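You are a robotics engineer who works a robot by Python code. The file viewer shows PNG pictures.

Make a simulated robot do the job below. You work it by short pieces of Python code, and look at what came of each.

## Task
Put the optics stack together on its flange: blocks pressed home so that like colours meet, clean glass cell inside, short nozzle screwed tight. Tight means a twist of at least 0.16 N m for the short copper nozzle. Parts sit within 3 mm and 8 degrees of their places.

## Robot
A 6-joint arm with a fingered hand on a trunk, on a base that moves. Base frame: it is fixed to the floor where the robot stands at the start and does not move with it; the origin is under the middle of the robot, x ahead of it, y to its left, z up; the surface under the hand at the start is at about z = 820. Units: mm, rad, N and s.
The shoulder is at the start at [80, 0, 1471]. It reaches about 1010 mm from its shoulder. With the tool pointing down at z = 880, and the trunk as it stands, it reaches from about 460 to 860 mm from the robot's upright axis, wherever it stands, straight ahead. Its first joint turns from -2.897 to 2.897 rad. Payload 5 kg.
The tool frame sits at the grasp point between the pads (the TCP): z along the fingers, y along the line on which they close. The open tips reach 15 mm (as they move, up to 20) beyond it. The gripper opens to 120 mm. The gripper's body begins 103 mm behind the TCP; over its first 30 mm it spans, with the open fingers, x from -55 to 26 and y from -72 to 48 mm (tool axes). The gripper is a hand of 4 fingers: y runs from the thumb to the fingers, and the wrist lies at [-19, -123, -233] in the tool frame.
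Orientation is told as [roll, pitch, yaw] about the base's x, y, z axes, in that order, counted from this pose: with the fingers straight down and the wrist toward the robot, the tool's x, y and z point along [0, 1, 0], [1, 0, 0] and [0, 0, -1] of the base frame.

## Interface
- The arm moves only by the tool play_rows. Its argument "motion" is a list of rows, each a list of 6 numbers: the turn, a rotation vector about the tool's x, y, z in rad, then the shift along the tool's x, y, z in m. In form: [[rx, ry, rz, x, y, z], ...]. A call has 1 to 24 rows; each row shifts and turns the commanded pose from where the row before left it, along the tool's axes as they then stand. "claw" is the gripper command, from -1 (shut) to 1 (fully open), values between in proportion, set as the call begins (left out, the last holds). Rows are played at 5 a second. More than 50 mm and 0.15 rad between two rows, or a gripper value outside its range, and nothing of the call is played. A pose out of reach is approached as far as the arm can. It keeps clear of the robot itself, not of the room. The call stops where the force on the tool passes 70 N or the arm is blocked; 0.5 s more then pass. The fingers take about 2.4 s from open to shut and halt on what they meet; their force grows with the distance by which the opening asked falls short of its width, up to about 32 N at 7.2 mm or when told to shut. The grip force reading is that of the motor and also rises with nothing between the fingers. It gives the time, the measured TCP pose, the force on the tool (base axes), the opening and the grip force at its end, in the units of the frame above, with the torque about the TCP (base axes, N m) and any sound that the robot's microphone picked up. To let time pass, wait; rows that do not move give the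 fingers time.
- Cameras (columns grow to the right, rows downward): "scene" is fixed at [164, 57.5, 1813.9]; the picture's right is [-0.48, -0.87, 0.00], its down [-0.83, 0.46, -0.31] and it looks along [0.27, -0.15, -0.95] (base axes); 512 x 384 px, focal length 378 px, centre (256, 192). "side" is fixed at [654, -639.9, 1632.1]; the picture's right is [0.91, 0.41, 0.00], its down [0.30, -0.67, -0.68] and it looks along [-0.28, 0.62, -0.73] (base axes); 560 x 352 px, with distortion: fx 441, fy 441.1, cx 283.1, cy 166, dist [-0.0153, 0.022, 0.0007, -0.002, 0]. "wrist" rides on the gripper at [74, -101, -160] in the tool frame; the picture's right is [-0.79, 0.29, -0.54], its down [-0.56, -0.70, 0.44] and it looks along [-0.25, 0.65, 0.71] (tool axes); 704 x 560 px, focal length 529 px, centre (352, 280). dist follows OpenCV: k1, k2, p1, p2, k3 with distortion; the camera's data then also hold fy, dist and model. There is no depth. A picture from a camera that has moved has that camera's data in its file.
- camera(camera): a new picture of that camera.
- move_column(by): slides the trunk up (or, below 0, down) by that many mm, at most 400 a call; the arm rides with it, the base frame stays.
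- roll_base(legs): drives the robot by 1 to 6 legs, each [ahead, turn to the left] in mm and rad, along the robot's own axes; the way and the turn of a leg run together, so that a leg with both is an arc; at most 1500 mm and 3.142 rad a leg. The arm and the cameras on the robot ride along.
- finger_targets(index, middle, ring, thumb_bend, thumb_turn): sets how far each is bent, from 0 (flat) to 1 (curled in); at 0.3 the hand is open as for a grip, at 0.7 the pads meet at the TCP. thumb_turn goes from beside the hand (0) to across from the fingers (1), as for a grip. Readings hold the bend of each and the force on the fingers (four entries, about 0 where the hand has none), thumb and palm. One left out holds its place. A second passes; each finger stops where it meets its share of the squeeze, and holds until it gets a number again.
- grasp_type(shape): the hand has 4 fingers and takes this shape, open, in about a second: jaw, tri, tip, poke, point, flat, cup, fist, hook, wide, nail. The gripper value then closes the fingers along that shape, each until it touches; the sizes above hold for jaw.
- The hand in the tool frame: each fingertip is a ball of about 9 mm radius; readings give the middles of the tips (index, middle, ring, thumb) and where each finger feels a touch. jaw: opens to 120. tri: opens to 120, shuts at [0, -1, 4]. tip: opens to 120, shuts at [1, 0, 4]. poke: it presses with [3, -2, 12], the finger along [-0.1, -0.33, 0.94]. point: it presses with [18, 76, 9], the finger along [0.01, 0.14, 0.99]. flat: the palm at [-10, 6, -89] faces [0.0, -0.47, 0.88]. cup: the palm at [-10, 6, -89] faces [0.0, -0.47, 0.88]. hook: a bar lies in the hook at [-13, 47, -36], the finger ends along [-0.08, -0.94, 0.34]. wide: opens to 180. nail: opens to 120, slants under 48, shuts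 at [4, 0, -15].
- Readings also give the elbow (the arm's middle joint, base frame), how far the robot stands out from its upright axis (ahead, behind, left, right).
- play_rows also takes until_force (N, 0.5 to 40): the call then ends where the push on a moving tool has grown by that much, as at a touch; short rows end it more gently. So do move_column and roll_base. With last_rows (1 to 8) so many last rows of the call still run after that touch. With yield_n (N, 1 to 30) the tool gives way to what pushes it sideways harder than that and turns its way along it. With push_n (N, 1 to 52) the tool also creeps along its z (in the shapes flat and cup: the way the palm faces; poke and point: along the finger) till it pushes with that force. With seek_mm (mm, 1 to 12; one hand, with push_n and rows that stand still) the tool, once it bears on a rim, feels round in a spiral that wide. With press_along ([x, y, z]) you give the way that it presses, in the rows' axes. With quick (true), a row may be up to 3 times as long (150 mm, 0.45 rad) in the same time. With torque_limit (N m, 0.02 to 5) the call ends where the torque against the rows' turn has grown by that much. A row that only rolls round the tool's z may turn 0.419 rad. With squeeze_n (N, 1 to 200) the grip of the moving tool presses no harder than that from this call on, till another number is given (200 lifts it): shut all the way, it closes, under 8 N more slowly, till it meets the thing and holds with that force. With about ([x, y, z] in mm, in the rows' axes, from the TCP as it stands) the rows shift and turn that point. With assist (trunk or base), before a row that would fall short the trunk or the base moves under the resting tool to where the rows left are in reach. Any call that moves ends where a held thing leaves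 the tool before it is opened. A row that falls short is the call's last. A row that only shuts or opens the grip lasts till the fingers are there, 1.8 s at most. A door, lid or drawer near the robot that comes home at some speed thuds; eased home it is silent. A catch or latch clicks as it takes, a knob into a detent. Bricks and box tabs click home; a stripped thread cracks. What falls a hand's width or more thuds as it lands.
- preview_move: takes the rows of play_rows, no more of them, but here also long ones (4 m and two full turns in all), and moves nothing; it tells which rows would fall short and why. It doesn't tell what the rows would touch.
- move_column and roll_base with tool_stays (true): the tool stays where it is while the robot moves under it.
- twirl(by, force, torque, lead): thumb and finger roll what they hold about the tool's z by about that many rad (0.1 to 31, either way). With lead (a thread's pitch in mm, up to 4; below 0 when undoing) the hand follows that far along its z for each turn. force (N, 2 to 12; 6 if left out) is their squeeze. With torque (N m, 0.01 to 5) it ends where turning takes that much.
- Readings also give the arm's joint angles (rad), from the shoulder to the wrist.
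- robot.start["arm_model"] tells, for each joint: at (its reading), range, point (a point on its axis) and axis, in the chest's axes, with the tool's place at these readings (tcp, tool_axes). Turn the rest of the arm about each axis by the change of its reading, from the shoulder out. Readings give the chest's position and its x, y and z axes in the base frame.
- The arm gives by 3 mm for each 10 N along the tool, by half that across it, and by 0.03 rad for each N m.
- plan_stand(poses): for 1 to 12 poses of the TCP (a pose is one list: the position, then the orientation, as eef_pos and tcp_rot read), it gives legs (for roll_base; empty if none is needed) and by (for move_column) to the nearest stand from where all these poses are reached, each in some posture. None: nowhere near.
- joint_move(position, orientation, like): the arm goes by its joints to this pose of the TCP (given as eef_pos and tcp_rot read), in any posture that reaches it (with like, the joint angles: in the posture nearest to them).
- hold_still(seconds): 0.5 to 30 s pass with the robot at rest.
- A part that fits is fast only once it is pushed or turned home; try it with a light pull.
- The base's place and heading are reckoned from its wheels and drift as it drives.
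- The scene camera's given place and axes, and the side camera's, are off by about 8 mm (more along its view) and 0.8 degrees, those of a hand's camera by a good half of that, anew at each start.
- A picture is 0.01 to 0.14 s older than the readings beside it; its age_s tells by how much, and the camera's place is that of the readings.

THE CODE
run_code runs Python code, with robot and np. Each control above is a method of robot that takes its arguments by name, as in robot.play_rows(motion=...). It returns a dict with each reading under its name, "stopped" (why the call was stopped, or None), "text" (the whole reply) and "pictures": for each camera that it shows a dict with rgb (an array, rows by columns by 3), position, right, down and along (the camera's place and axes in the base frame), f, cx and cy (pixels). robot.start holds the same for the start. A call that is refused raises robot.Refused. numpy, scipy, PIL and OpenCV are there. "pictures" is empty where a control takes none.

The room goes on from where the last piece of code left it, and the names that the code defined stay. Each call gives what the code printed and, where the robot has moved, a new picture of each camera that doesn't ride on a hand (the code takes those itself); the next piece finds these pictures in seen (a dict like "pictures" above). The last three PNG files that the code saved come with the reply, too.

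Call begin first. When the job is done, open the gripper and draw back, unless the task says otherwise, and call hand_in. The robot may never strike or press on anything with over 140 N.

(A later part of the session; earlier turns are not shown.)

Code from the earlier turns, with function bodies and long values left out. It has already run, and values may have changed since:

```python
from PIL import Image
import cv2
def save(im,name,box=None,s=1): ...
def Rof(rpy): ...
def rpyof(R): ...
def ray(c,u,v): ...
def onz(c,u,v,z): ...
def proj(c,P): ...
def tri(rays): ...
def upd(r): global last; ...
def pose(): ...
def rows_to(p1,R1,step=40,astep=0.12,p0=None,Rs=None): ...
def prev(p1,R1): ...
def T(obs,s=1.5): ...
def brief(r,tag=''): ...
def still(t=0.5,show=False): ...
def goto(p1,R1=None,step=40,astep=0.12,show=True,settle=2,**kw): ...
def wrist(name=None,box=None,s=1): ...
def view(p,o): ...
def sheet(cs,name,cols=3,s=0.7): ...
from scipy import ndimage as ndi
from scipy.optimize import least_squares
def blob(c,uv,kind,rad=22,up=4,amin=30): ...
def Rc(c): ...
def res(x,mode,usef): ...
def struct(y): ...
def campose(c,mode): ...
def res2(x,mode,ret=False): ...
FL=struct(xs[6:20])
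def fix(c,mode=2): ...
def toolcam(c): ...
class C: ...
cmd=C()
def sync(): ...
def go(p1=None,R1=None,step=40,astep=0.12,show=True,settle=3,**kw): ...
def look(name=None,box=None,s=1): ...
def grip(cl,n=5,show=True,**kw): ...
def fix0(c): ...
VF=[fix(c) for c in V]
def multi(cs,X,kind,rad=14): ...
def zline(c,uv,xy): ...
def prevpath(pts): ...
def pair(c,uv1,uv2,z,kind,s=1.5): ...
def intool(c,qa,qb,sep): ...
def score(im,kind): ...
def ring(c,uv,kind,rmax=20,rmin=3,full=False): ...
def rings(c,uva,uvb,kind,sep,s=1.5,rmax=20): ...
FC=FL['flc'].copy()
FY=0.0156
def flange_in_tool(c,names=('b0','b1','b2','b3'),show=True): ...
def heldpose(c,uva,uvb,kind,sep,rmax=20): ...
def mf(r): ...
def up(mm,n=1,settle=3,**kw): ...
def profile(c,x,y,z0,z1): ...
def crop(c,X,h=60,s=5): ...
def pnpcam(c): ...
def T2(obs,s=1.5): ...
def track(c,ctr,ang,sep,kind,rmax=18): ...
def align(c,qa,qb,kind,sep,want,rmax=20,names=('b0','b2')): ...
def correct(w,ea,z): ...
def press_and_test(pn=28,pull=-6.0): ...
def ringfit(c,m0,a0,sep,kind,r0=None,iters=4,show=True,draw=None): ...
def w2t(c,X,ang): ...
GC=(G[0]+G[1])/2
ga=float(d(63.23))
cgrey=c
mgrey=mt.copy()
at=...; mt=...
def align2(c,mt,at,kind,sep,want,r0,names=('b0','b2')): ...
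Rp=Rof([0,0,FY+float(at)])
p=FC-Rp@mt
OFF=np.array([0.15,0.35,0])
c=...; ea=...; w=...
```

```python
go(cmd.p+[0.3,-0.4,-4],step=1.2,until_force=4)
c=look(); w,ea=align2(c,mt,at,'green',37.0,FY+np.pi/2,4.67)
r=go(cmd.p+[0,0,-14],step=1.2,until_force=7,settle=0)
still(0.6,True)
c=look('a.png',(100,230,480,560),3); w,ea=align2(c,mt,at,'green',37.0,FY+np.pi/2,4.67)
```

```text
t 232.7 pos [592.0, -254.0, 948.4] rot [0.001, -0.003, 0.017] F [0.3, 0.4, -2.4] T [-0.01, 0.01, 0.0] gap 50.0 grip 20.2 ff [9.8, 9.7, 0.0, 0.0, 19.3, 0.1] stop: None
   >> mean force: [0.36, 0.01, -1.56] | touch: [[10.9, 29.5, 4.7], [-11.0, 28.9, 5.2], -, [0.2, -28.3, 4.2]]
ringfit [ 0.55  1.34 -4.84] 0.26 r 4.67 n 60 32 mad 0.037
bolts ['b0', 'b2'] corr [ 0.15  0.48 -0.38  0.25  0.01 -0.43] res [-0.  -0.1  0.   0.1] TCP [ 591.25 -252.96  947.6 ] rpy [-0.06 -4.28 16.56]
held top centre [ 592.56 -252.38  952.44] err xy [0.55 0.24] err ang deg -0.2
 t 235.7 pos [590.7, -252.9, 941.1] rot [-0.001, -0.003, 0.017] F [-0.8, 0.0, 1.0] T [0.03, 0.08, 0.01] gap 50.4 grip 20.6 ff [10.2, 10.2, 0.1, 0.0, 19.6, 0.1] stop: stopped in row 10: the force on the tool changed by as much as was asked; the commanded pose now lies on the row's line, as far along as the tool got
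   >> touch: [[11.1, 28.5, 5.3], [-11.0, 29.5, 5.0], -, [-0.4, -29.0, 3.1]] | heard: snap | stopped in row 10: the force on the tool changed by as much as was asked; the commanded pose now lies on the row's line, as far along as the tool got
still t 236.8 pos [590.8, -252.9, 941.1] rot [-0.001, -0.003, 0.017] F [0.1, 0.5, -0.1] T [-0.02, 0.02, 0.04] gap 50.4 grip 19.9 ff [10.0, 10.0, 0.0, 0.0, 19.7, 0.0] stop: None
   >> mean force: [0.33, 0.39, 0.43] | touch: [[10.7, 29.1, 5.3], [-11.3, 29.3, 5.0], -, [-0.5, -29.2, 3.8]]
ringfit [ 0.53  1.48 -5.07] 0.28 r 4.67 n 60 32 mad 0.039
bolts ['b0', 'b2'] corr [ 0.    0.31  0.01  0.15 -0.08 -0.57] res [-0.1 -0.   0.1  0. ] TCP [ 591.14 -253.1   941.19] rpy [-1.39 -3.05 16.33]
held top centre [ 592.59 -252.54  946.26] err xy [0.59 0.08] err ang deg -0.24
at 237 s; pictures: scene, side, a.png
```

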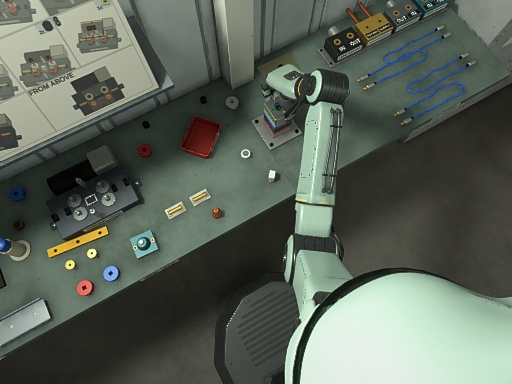

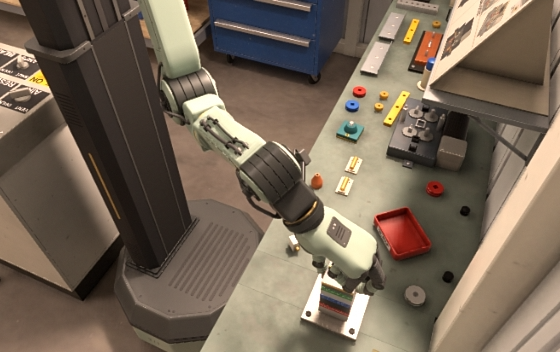

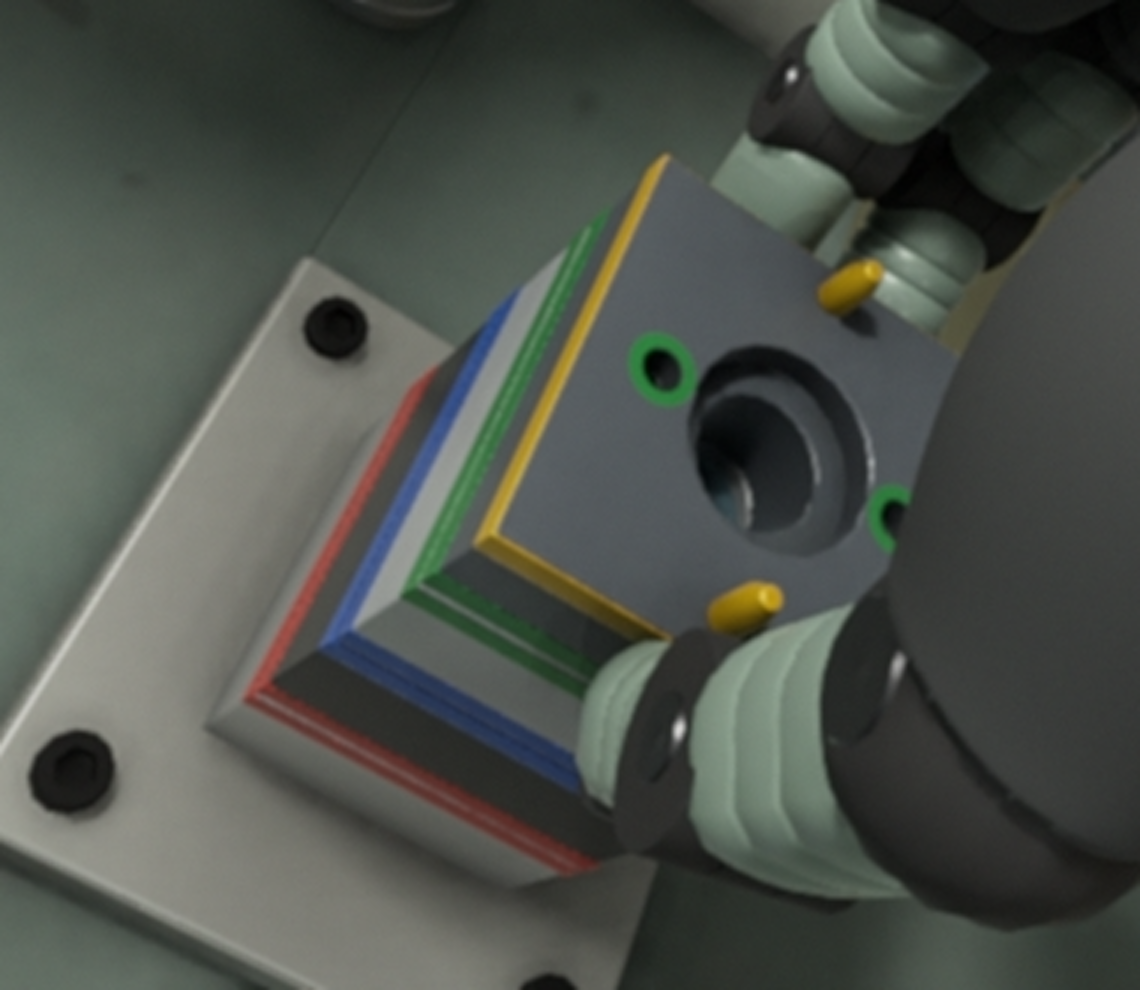

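```python
grip(0.35,n=5)
go(cmd.p+[0,0,40],step=10)
t=toolcam(cgrey)
for nm,pts in [('rim',[(286,555),(385,430),(520,580),(420,692),(470,470)]),('floor',[(492,590),(450,490),(385,447),(470,665)]),('bore',[(452,585),(360,490),(385,660),(420,515),(435,635)])]:
    for dz in ([0] if nm=='rim' else [4,5,6,7]):
        print(nm,dz,[round(float(np.linalg.norm(onz(t,(880+u)/4,(1040+v)/4,mgrey[2]+dz)[:2]-mgrey[:2])),1) for u,v in pts])
go([530,-170,990],[0,0,-0.5],step=25)
r=upd(robot.grasp_type(shape='tip'));print(r['fingertips'])
grip(-0.2,n=8)
CE=FL['cell'].copy(); yc=-1.05
go([535,-115,900],[0,0,yc],step=25)
CV=[look('a.png',s=1.5)]
Image.fromarray(crop(CV[0],CE,45,10)).save('b.png')
```

```text
t 239.5 pos [590.8, -252.9, 940.8] rot [-0.001, -0.003, 0.017] F [-0.7, 0.7, -0.3] T [0.03, -0.01, -0.01] gap 81.6 grip 0.1 ff [0.0, 0.2, 0.0, 0.1, 0.0, 0.0] stop: None
   >> mean force: [0.12, 0.16, 0.23]
   tips [[11.5, 49.7, 5.8], [-11.4, 49.3, 4.9], [-32.8, -9.9, -65.9], [0.2, -51.1, 3.8]]
 t 241.0 pos [589.5, -251.9, 979.8] rot [-0.001, -0.003, 0.017] F [0.5, 0.0, 0.1] T [-0.03, 0.0, -0.01] gap 81.6 grip 0.1 ff [0.0, 0.0, 0.0, 0.1, 0.1, 0.0] stop: None
   >> mean force: [-0.12, -0.04, 0.32]
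rim 0 [13.9, 13.5, 13.5, 13.7, 13.0]
floor 4 [12.5, 12.2, 13.1, 13.1]
floor 5 [13.1, 12.9, 13.5, 13.3]
floor 6 [13.7, 13.6, 14.0, 13.6]
floor 7 [14.3, 14.3, 14.4, 13.9]
bore 4 [7.6, 8.5, 9.6, 7.3, 8.3]
bore 5 [8.1, 8.7, 9.3, 7.9, 8.5]
bore 6 [8.7, 9.0, 9.0, 8.6, 8.7]
bore 7 [9.3, 9.2, 8.8, 9.2, 8.9]
 t 242.7 pos [529.6, -171.5, 989.6] rot [-0.002, -0.002, -0.493] F [0.3, 0.0, -0.1] T [0.06, -0.02, -0.02] gap 81.6 grip 0.0 ff [0.0, 0.0, 0.0, 0.0, 0.0, 0.0] stop: None
   >> mean force: [-0.22, 0.35, 0.22]
[[0.1, 67.1, 3.3], [-10.6, -4.6, -50.2], [-32.8, -9.9, -65.9], [-0.3, -68.7, 2.4]]
 t 247.1 pos [529.7, -171.4, 989.6] rot [-0.002, -0.001, -0.492] F [0.2, -0.1, 0.5] T [0.0, 0.01, 0.0] gap 49.5 grip 0.0 ff [0.0, 0.0, 0.0, 0.0, 0.0, 0.0] stop: None
   >> mean force: [0.06, 0.12, -0.01]
   tips [[0.5, 32.9, 4.0], [-11.3, -3.8, -55.8], [-33.1, -7.9, -66.1], [-0.3, -34.0, 2.5]]
 t 248.8 pos [534.2, -115.7, 899.3] rot [0.001, -0.002, -1.046] F [1.2, -0.1, 0.5] T [0.0, -0.03, 0.01] gap 49.5 grip 0.1 ff [0.0, 0.0, 0.0, 0.1, 0.0, 0.1] stop: None
   >> mean force: [-0.01, 0.08, -0.24]
at 249 s; pictures: scene, side, a.png, b.png
```

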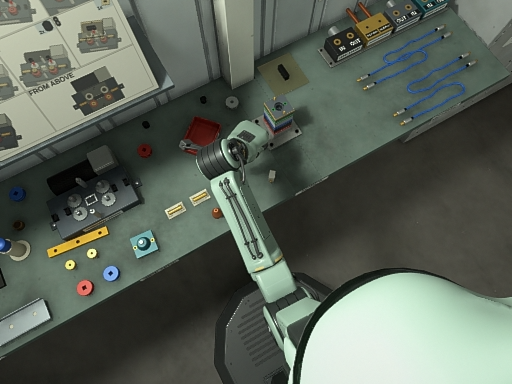

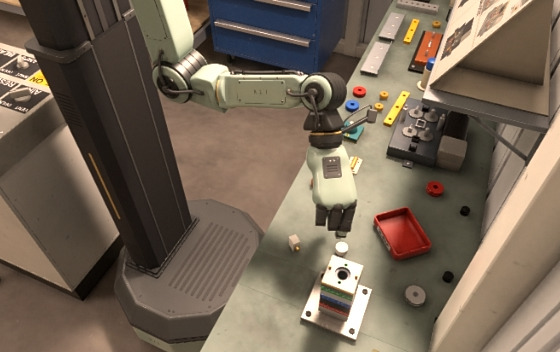

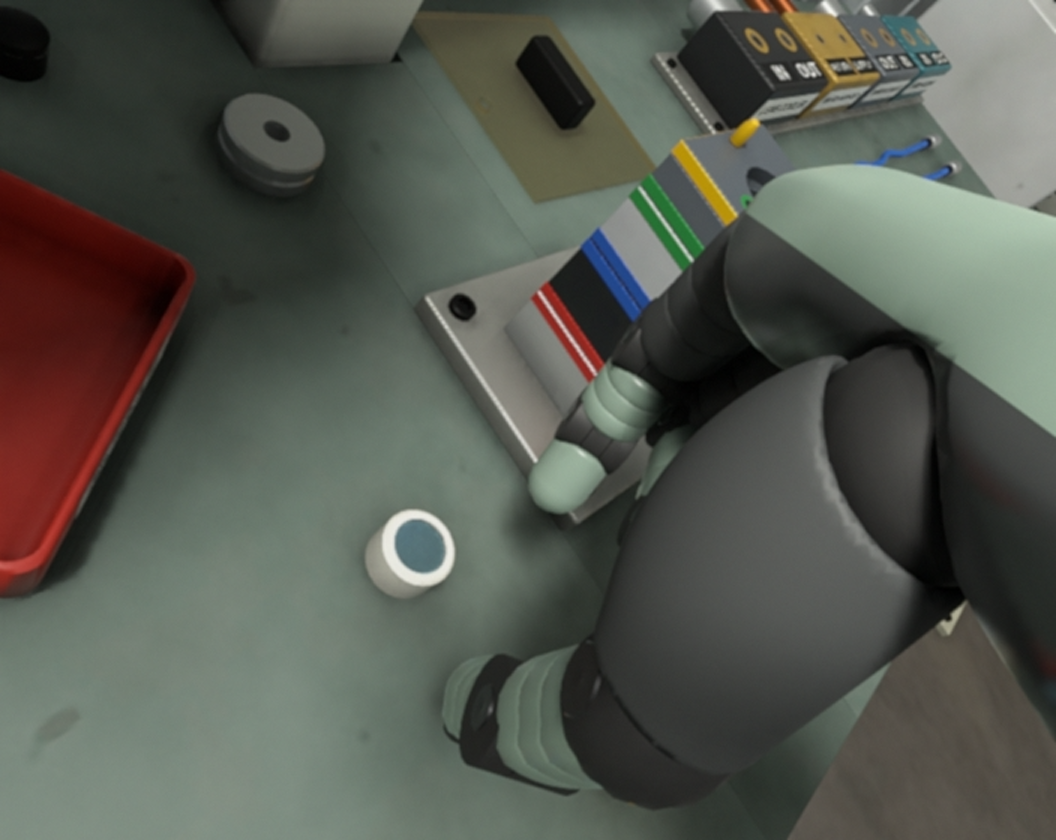

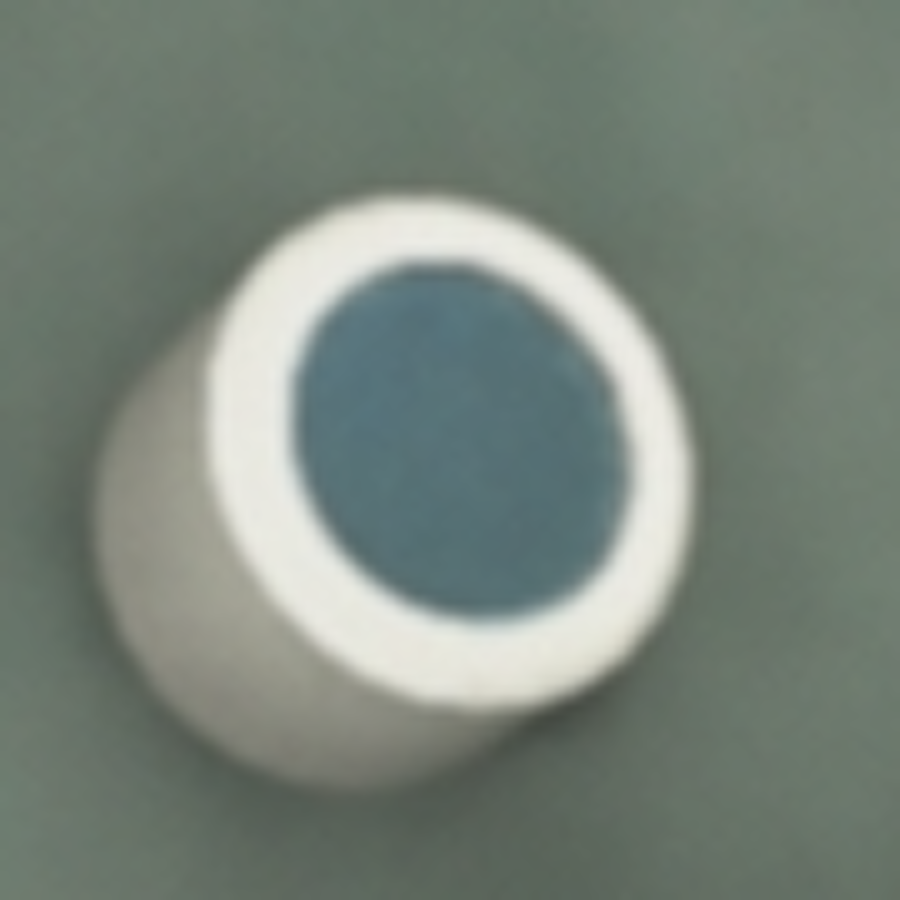

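```python
def circfit(c,m0,r0,kind,sign=-1,fixz=False,fixr=False,w=2.0,iters=4,arc=(0,360),draw=None,show=True,frac=0.4):
    """one circle, normal along the z of the frame that c is given in"""
    s=ndi.gaussian_filter(score(c['rgb'],kind),0.6);x=np.r_[m0,r0].astype(float);O=np.array(c['position'])
    th=np.radians(np.linspace(*arc,90,endpoint=False));rr=np.arange(-w,w,0.04)
    free=[0,1]+([] if fixz else [2])+([] if fixr else [3])
    for it in range(iters):
        E=[]
        for a in th:
            uv=proj(c,x[:3]+np.outer(x[3]+rr,[np.cos(a),np.sin(a),0]))
            pr=ndi.map_coordinates(s,[uv[:,1]-.5,uv[:,0]-.5],order=1);gr=sign*ndi.gaussian_filter1d(pr,4,order=1);i=np.argmax(gr)
            if 3<i<len(rr)-4: E.append((uv[i],gr[i]))
        mx=np.percentile([e[1] for e in E],75);E=[e for e in E if e[1]>frac*mx]
        D_=np.array([ray(c,*e[0])[1] for e in E])
        def f(z):
            y=x.copy();y[free]=z
            Pp=O+D_*((y[2]-O[2])/D_[:,2])[:,None]
            return np.linalg.norm(Pp[:,:2]-y[:2],axis=1)-y[3]
        so=least_squares(f,x[free],loss='cauchy',f_scale=0.08);x[free]=so.x
    if show: print('circ',x,'n',len(E),'mad',np.median(np.abs(so.fun)).round(3))
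    if draw:
        im=cv2.resize(c['rgb'],None,fx=6,fy=6,interpolation=cv2.INTER_CUBIC)
        for e,r_ in zip(E,so.fun): cv2.circle(im,tuple(int(v) for v in e[0]*6),2,(255,0,0) if abs(r_)<0.2 else (255,255,0),-1)
        u,v=(proj(c,x[:3])*6).astype(int); save(im,draw,(max(0,u-450),max(0,v-450),u+450,v+450))
    return x
for cc in (CV[0],VF[1],VF[9],VF[8]):
    a=circfit(cc,CE,9,'bright',+1,fixz=True,w=3); b=circfit(cc,a[:3],13,'bright',-1,fixz=True)
r=upd(robot.grasp_type(shape='tri')); grip(-0.25,n=8)
yc=-0.3
go([CE[0],CE[1],900],[0,0,yc],step=20)
go([CE[0],CE[1],865],step=10)
c=look('a.png',s=1.5)
ct=circfit(toolcam(c),w2t(c,CE,0)[0],9,'bright',+1,fixz=True,w=3,draw='b.png')
```

```text
circ [ 559.8  -132.26  838.23    9.19] n 90 mad 0.042
circ [ 559.67 -131.58  838.23   12.96] n 90 mad 0.077
circ [ 558.9  -130.29  838.23    9.12] n 90 mad 0.068
circ [ 558.43 -129.86  838.23   12.94] n 90 mad 0.082
circ [ 559.26 -131.21  838.23    9.16] n 90 mad 0.078
circ [ 558.53 -131.5   838.23   13.02] n 90 mad 0.077
circ [ 559.44 -131.03  838.23    9.24] n 90 mad 0.115
circ [ 558.85 -131.3   838.23   13.02] n 90 mad 0.075
 t 253.4 pos [534.3, -115.8, 899.2] rot [0.0, 0.002, -1.043] F [-0.2, -0.7, 0.2] T [0.0, -0.01, 0.02] gap 42.3 grip 0.1 ff [0.0, 0.0, 0.0, 0.0, 0.0, 0.0] stop: None
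   >> mean force: [-0.04, 0.04, 0.07]
   tips [[10.9, 30.4, 5.0], [-11.2, 31.1, 4.7], [-32.5, -7.3, -65.4], [-0.1, -31.9, 4.3]]
 t 255.5 pos [559.5, -130.6, 899.3] rot [0.002, 0.0, -0.293] F [-0.6, -0.1, -0.4] T [0.02, -0.05, 0.02] gap 42.3 grip 0.1 ff [0.0, 0.1, 0.1, 0.1, 0.1, 0.0] stop: None
   >> mean force: [0.24, -0.03, -0.24]
 t 257.0 pos [559.3, -131.5, 865.4] rot [0.002, 0.002, -0.294] F [-0.1, -0.2, 0.9] T [0.02, 0.01, -0.01] gap 42.3 grip 0.1 ff [0.0, 0.0, 0.1, 0.0, 0.0, 0.0] stop: None
   >> mean force: [-0.13, 0.27, -0.08]
circ [-0.95  1.49 26.59  9.3 ] n 90 mad 0.041
at 258 s; pictures: scene, side, a.png, b.png
```

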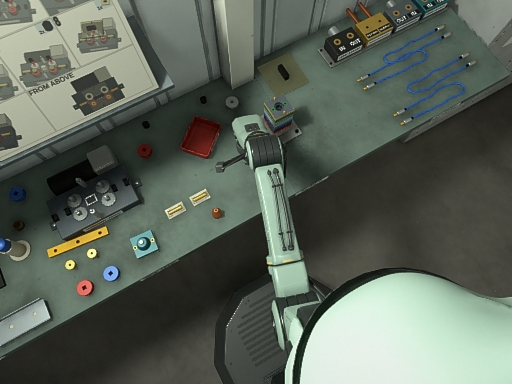

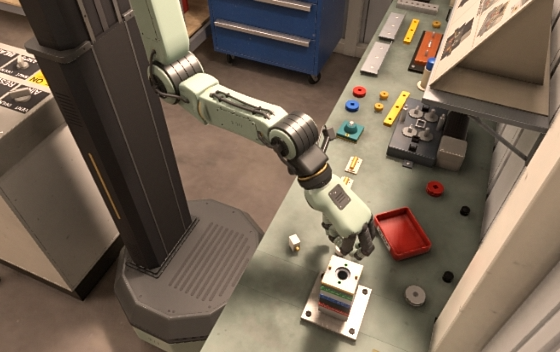

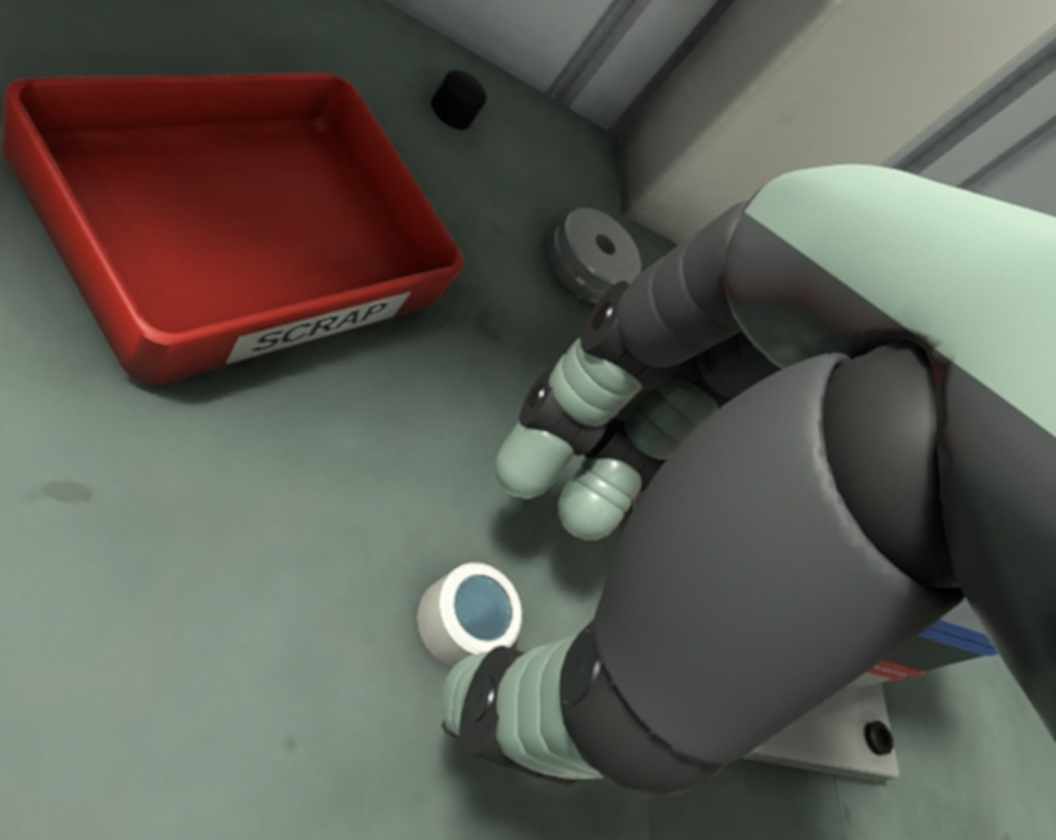

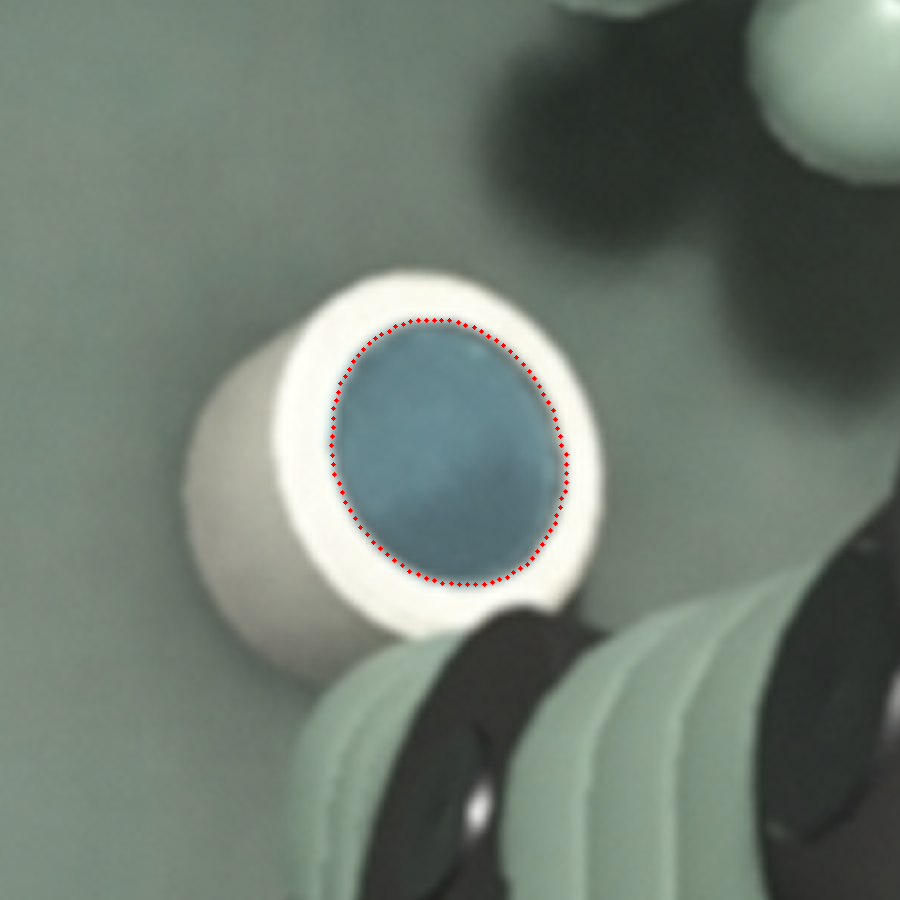

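```python
p=cmd.p+cmd.R@np.array([ct[0]+0.2,ct[1]-1.3,ct[2]-1.0]);print(p)
go(p,step=6,until_force=3)
c=look('a.png',(230,250,470,500),4)
ct=circfit(toolcam(c),[0,1,1.0],9.25,'bright',+1,fixr=True,w=3)
if np.linalg.norm(ct[:2])<4:
    r=grip(-1,n=8,squeeze_n=7)
    c=look(); ct=circfit(toolcam(c),ct[:3],9.25,'bright',+1,fixr=True,w=3)
    go(cmd.p+[0,0,25],step=6)
    c=look('b.png',(230,250,470,500),4); ct=circfit(toolcam(c),ct[:3],9.25,'bright',+1,fixr=True,w=3)
```

```text
[ 559.33 -131.95  839.41]
 t 259.3 pos [558.8, -131.5, 839.4] rot [0.002, 0.002, -0.294] F [-0.5, -0.5, -1.0] T [-0.02, -0.01, 0.0] gap 42.3 grip 0.0 ff [0.0, 0.1, 0.0, 0.0, 0.0, 0.1] stop: None
   >> mean force: [0.0, -0.1, -0.34]
circ [0.55 1.67 0.13 9.25] n 90 mad 0.038
 t 262.4 pos [558.8, -131.4, 839.5] rot [0.002, 0.002, -0.294] F [-0.9, 1.1, 0.2] T [-0.01, 0.0, 0.0] gap 15.6 grip 5.1 ff [4.4, 2.1, 0.0, 0.0, 6.6, 0.0] stop: None
   >> mean force: [0.17, -0.01, 0.09] | touch: [[7.5, 11.7, 5.3], [-6.4, 13.6, 5.1], -, [0.7, -11.0, 3.6]]
   tips [[11.7, 17.8, 5.1], [-12.0, 18.4, 4.9], [-32.4, -5.9, -75.8], [-0.4, -18.1, 3.8]]
circ [ 0.52  2.45 -0.42  9.25] n 83 mad 0.041
 t 264.7 pos [557.0, -131.5, 864.4] rot [0.002, 0.002, -0.294] F [0.1, 0.0, 0.2] T [-0.01, -0.01, 0.0] gap 14.8 grip 7.2 ff [5.0, 3.1, 0.1, 0.0, 8.1, 0.0] stop: None
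   >> mean force: [-0.06, -0.01, -0.04] | touch: [[8.2, 12.5, 5.0], [-6.5, 13.0, 4.9], -, [0.8, -10.4, 3.7]]
circ [ 1.05  2.41 -0.68  9.25] n 79 mad 0.044
at 265 s; pictures: scene, side, a.png, b.png
```

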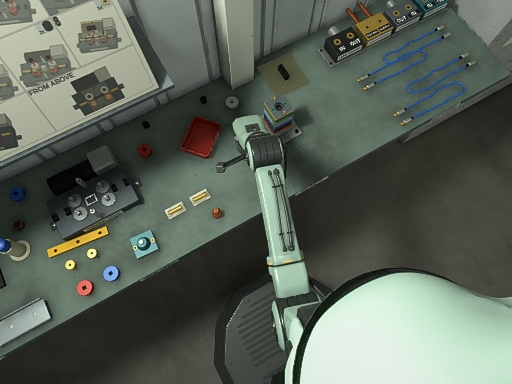

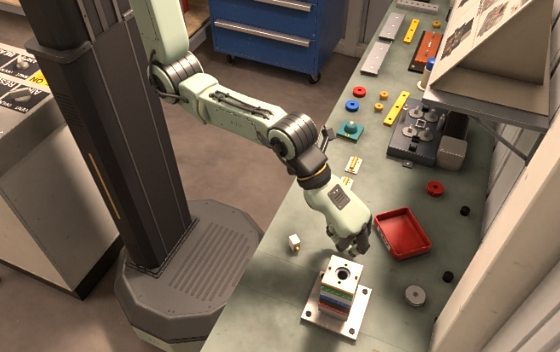

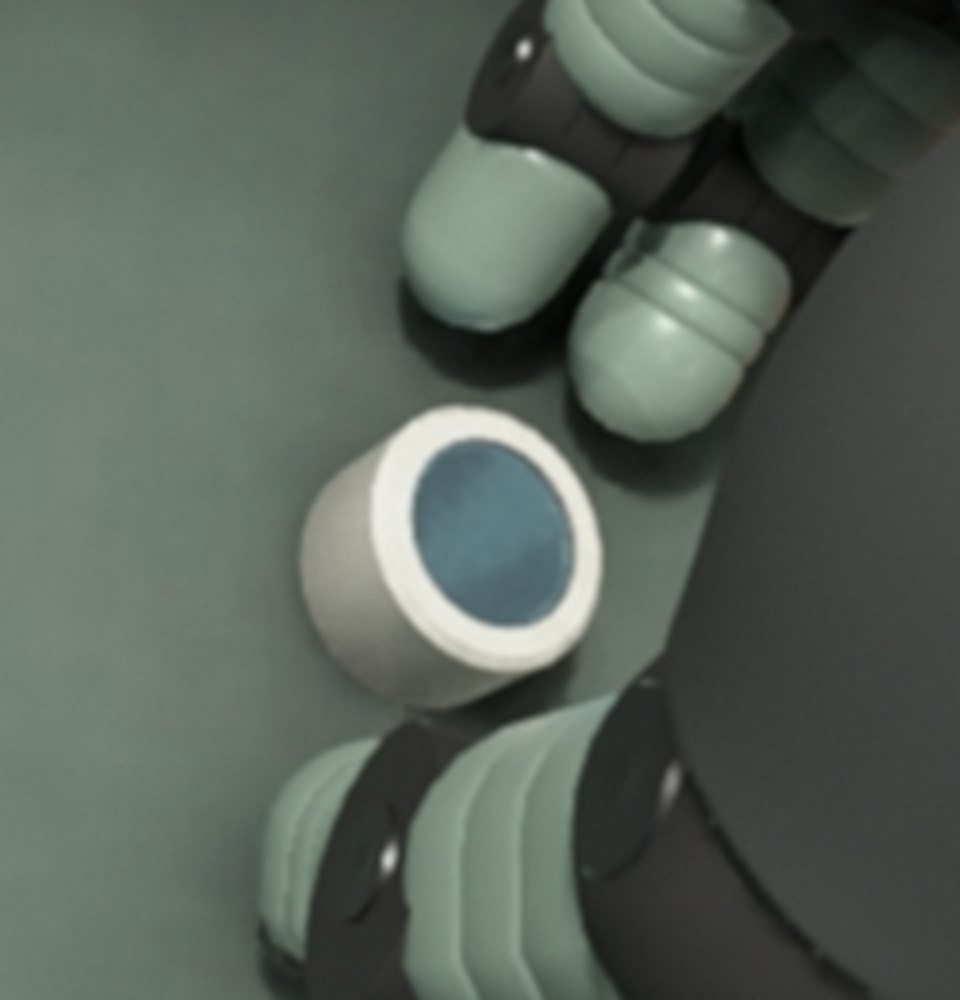

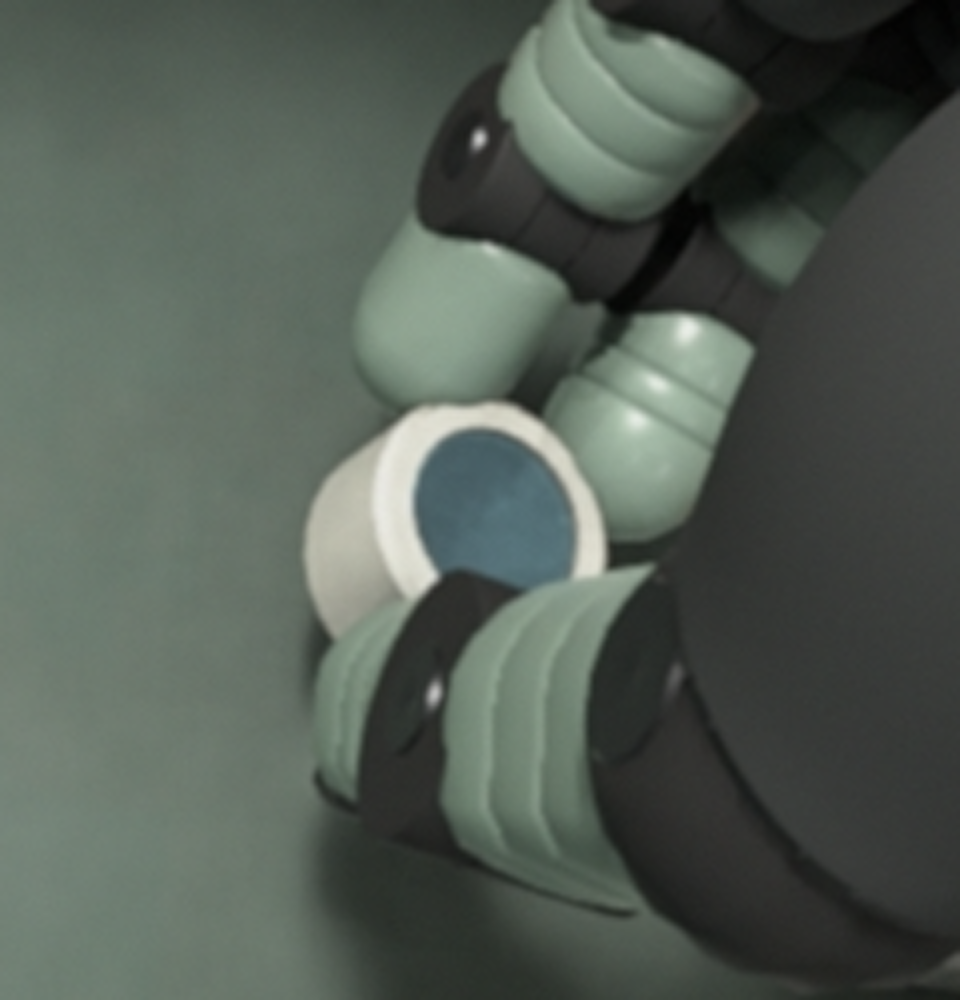

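```python
go([cmd.p[0]-10,cmd.p[1]+10,990],step=20)
Rp=Rof([0,0,-np.pi/2]); hc=np.array([0.7,2.7,0.3]); PK=FC+[0.3,0.3,0]; p=PK-Rp@hc
print(prevpath([([p[0],p[1],990],[0,0,-1.57]),([p[0],p[1],955],[0,0,-1.57])]))
go([p[0],p[1],990],Rp,step=20,astep=0.1)
go([p[0],p[1],972],Rp,step=6)
c=look('a.png',(60,250,470,560),2.7)
ct=circfit(toolcam(c),hc,9.25,'bright',+1,fixr=True,w=3)
ct2=circfit(toolcam(c),hc,9.25,'bright',+1,fixz=True,w=3)
pt,Rt=flange_in_tool(c,('b2','b3')); print(pt+Rt@ct2[:3]-PK)
```

```text
t 267.3 pos [546.1, -123.7, 988.8] rot [0.002, 0.002, -0.294] F [0.0, -1.0, -0.6] T [-0.01, -0.02, 0.02] gap 14.8 grip 7.7 ff [5.0, 3.1, 0.0, 0.1, 8.0, 0.1] stop: None
   >> mean force: [-0.13, 0.17, 0.11] | touch: [[7.6, 12.6, 5.0], [-7.1, 12.0, 4.8], -, [0.7, -12.1, 3.3]]
(4, 'every row is in reach')
 t 270.6 pos [591.6, -251.9, 988.9] rot [-0.002, 0.003, -1.566] F [-1.3, -0.5, -0.1] T [0.01, 0.0, -0.02] gap 14.3 grip 6.9 ff [6.0, 3.1, 0.0, 0.0, 8.2, 0.0] stop: None
   >> mean force: [0.15, -0.21, -0.46] | touch: [[7.4, 12.6, 4.4], [-6.7, 13.2, 5.1], -, [0.2, -10.3, 4.0]]
 t 271.9 pos [591.1, -249.8, 971.8] rot [-0.002, 0.003, -1.566] F [0.1, -1.0, 0.4] T [0.0, 0.01, -0.03] gap 14.3 grip 7.1 ff [6.1, 3.2, 0.0, 0.0, 8.2, 0.0] stop: None
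   >> mean force: [0.15, 0.02, -0.4] | touch: [[8.5, 13.4, 4.9], [-7.8, 12.8, 4.8], -, [0.3, -10.2, 3.7]]
circ [ 1.73  1.09 -2.59  9.25] n 74 mad 0.082
circ [0.45 2.97 0.3  9.42] n 74 mad 0.082
bolts ['b2', 'b3'] corr [-0.36  1.05  0.54  0.37  0.22  0.52] res [ 0.   0.1 -0.  -0.1] TCP [ 591.39 -249.    972.26] rpy [   -2.29     4.81 -1564.64]
[ -0.45   0.35 109.55]
at 272 s; pictures: scene, side, a.png
```

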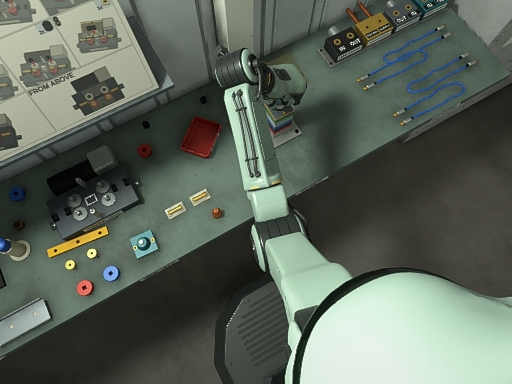

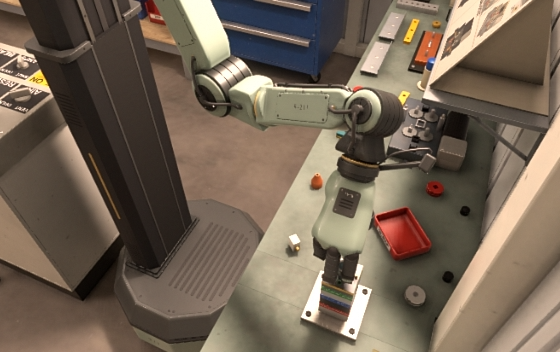

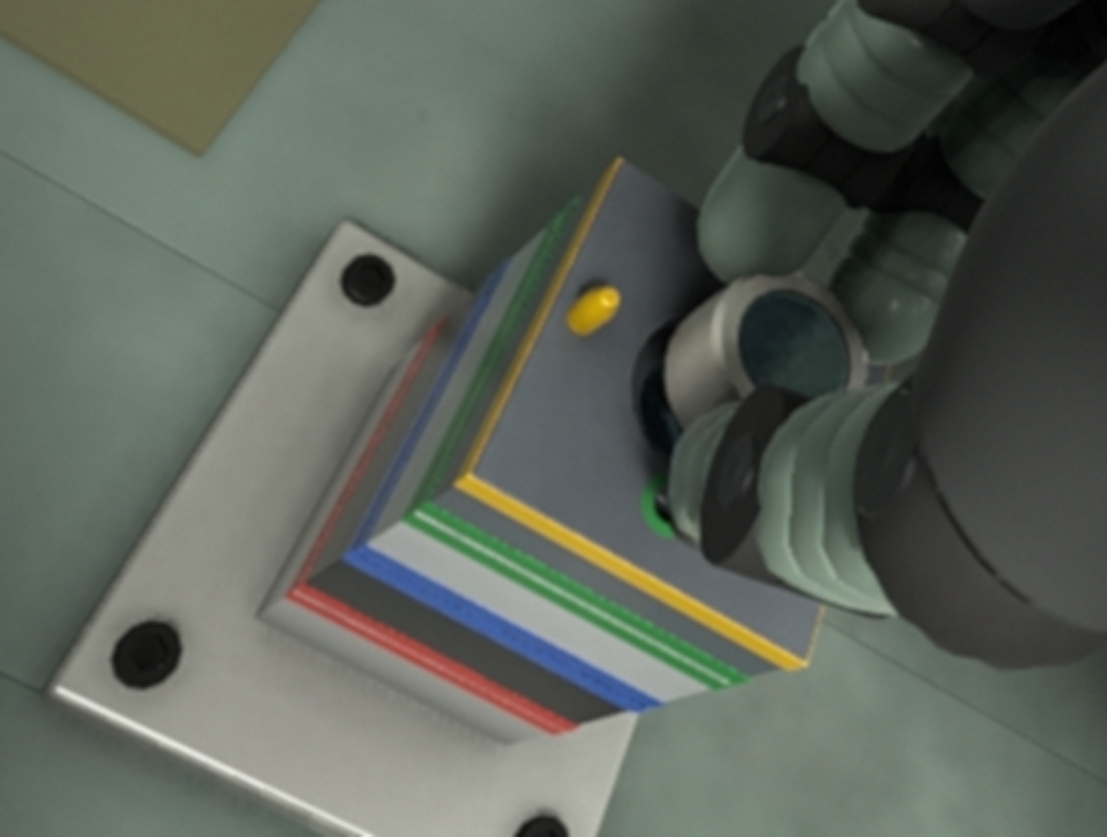

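```python
t=toolcam(c)
cn=np.array([onz(t,60+u/2.7,250+v/2.7,26.0) for u,v in [(622,158),(472,476),(805,657)]]);print(cn,(cn[0]+cn[2])/2,np.linalg.norm(cn[0]-cn[1]),np.linalg.norm(cn[2]-cn[1]))
go(cmd.p+[0.4,-0.3,-8],step=2,until_force=2.5)
c=look(); ct2=circfit(toolcam(c),hc,9.25,'bright',+1,fixz=True,w=3);pt,Rt=flange_in_tool(c,('b2','b3')); print(pt+Rt@ct2[:3]-PK)
r=go(cmd.p+[0,0,-10],step=0.7,until_force=2.5,settle=0)
still(0.6,True)
c=look('a.png',(200,270,470,520),4); ct2=circfit(toolcam(c),hc,9.25,'bright',+1,fixz=True,w=3);pt,Rt=flange_in_tool(c,('b2','b3')); print(pt+Rt@ct2[:3]-PK)
```

```text
[[ 29.54  33.19  26.  ]
 [ 28.78 -25.15  26.  ]
 [-28.15 -24.05  26.  ]] [ 0.69  4.57 26.  ] 58.35018014269491 56.94688522069658
 t 274.2 pos [592.5, -250.4, 963.7] rot [-0.002, 0.003, -1.566] F [0.1, 0.1, -0.5] T [0.0, 0.02, 0.01] gap 15.4 grip 7.2 ff [5.8, 3.0, 0.1, 0.0, 7.6, 0.1] stop: None
   >> mean force: [0.01, 0.11, -0.15] | touch: [[7.7, 11.7, 5.1], [-7.0, 12.6, 4.7], -, [0.0, -10.9, 4.1]]
circ [0.2  2.82 0.3  9.4 ] n 72 mad 0.082
bolts ['b2', 'b3'] corr [-0.08  0.49  0.28  0.19  0.06  0.56] res [ 0.1  0.1 -0.1 -0.1] TCP [ 592.31 -249.59  964.09] rpy [   -2.12     4.29 -1564.09]
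[  0.23  -0.09 101.38]
 t 276.9 pos [592.6, -251.2, 960.3] rot [-0.002, 0.003, -1.566] F [0.3, 0.6, 0.6] T [0.01, -0.02, 0.03] gap 15.5 grip 6.8 ff [6.7, 3.1, 0.0, 0.0, 7.8, 0.0] stop: stopped in row 8: the force on the tool changed by as much as was asked; the commanded pose now lies on the row's line, as far along as the tool got
   >> touch: [[8.2, 13.4, 6.2], [-7.1, 12.9, 5.4], -, [0.5, -10.7, 4.9]] | stopped in row 8: the force on the tool changed by as much as was asked; the commanded pose now lies on the row's line, as far along as the tool got
still t 278.0 pos [592.7, -251.2, 960.3] rot [-0.002, 0.003, -1.566] F [-0.4, 0.5, -0.4] T [-0.03, 0.02, 0.0] gap 15.5 grip 7.2 ff [6.5, 3.1, 0.0, 0.0, 7.8, 0.0] stop: None
   >> mean force: [-0.28, 0.13, 0.49] | touch: [[8.2, 12.4, 5.8], [-7.3, 12.9, 5.1], -, [-0.1, -10.7, 4.0]]
circ [0.04 2.76 0.3  9.45] n 72 mad 0.081
bolts ['b2', 'b3'] corr [-0.14  1.47  0.58  0.57  0.1   0.9 ] res [ 0.1  0.1 -0.1 -0.1] TCP [ 592.9  -249.4   960.61] rpy [   -2.59     4.02 -1564.83]
[ 0.65  0.17 97.89]
at 278 s; pictures: scene, side, a.png
```

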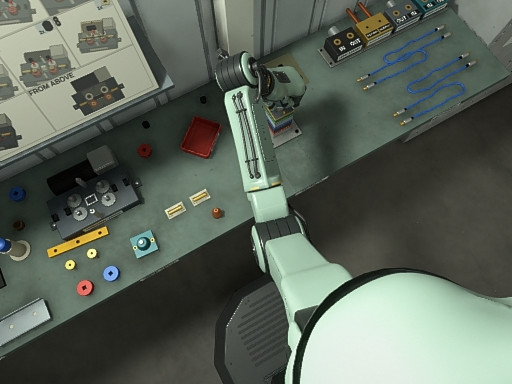

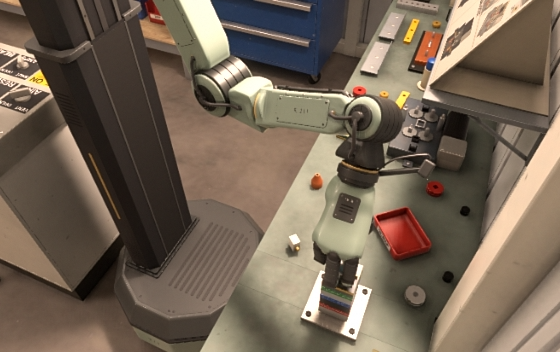

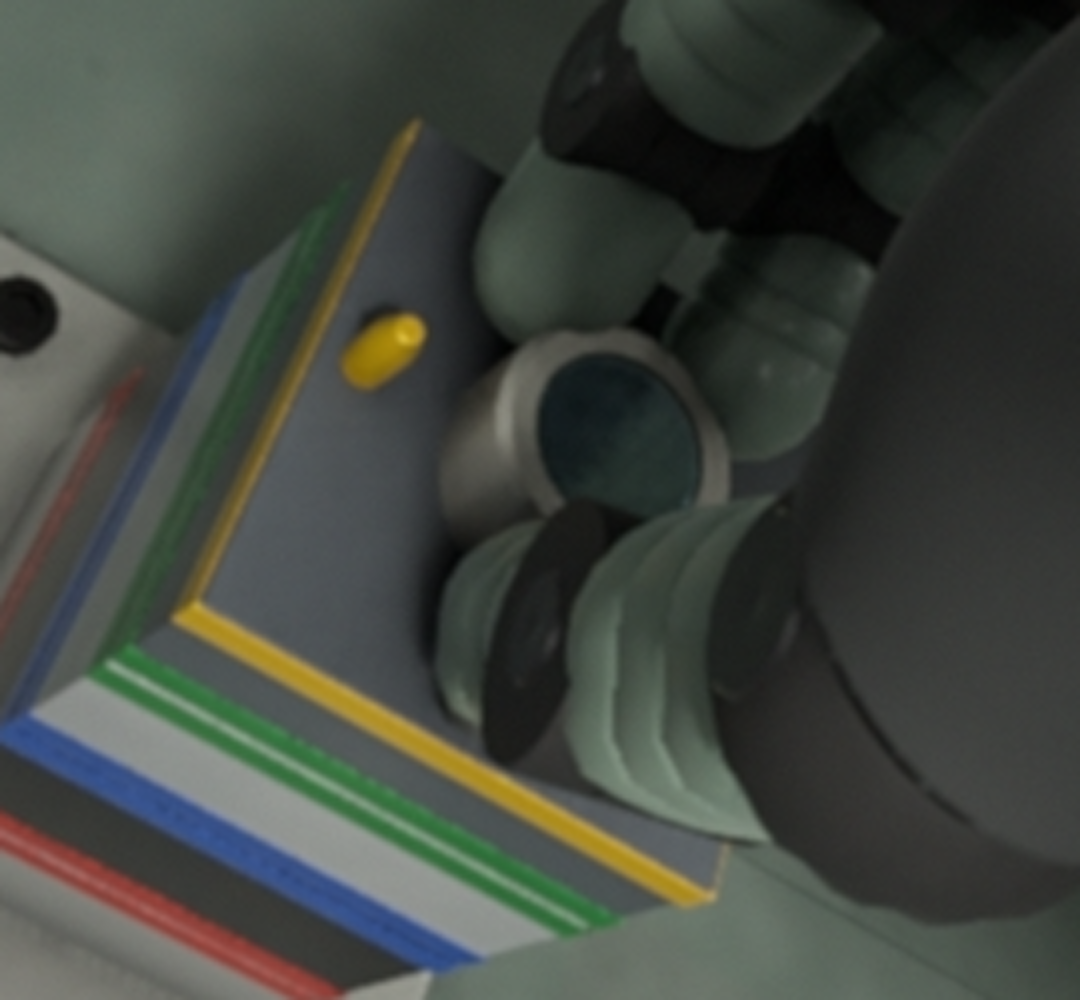

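```python
r=grip(-0.45,n=6)
c=look('a.png',(200,270,470,520),4)
go(cmd.p+[0,0,30],step=6)
c=look('b.png',(160,290,430,540),4)
pt,Rt=flange_in_tool(c,('b2','b3'))
```

```text
t 280.8 pos [592.7, -251.3, 960.2] rot [-0.002, 0.003, -1.566] F [-0.5, -0.2, 0.5] T [-0.04, -0.04, -0.03] gap 31.4 grip 0.1 ff [0.3, 0.1, 0.1, 0.0, 0.1, 0.1] stop: None
   >> mean force: [-0.21, -0.02, 0.5]
   tips [[11.0, 25.2, 5.8], [-9.8, 26.5, 5.6], [-33.4, -8.5, -65.3], [0.0, -26.5, 4.3]]
 t 283.0 pos [591.7, -249.9, 990.1] rot [-0.002, 0.003, -1.566] F [0.8, -0.7, 0.7] T [-0.02, -0.02, 0.01] gap 31.4 grip 0.1 ff [0.0, 0.0, 0.0, 0.0, 0.0, 0.1] stop: None
   >> mean force: [0.13, 0.04, 0.09]
bolts ['b2', 'b3'] corr [ 0.15  1.26  0.5   0.52 -0.06  0.59] res [ 0.   0.1 -0.1 -0.1] TCP [ 592.85 -248.37  989.95] rpy [   -2.52     3.24 -1564.34]
at 284 s; pictures: scene, side, a.png, b.png
```

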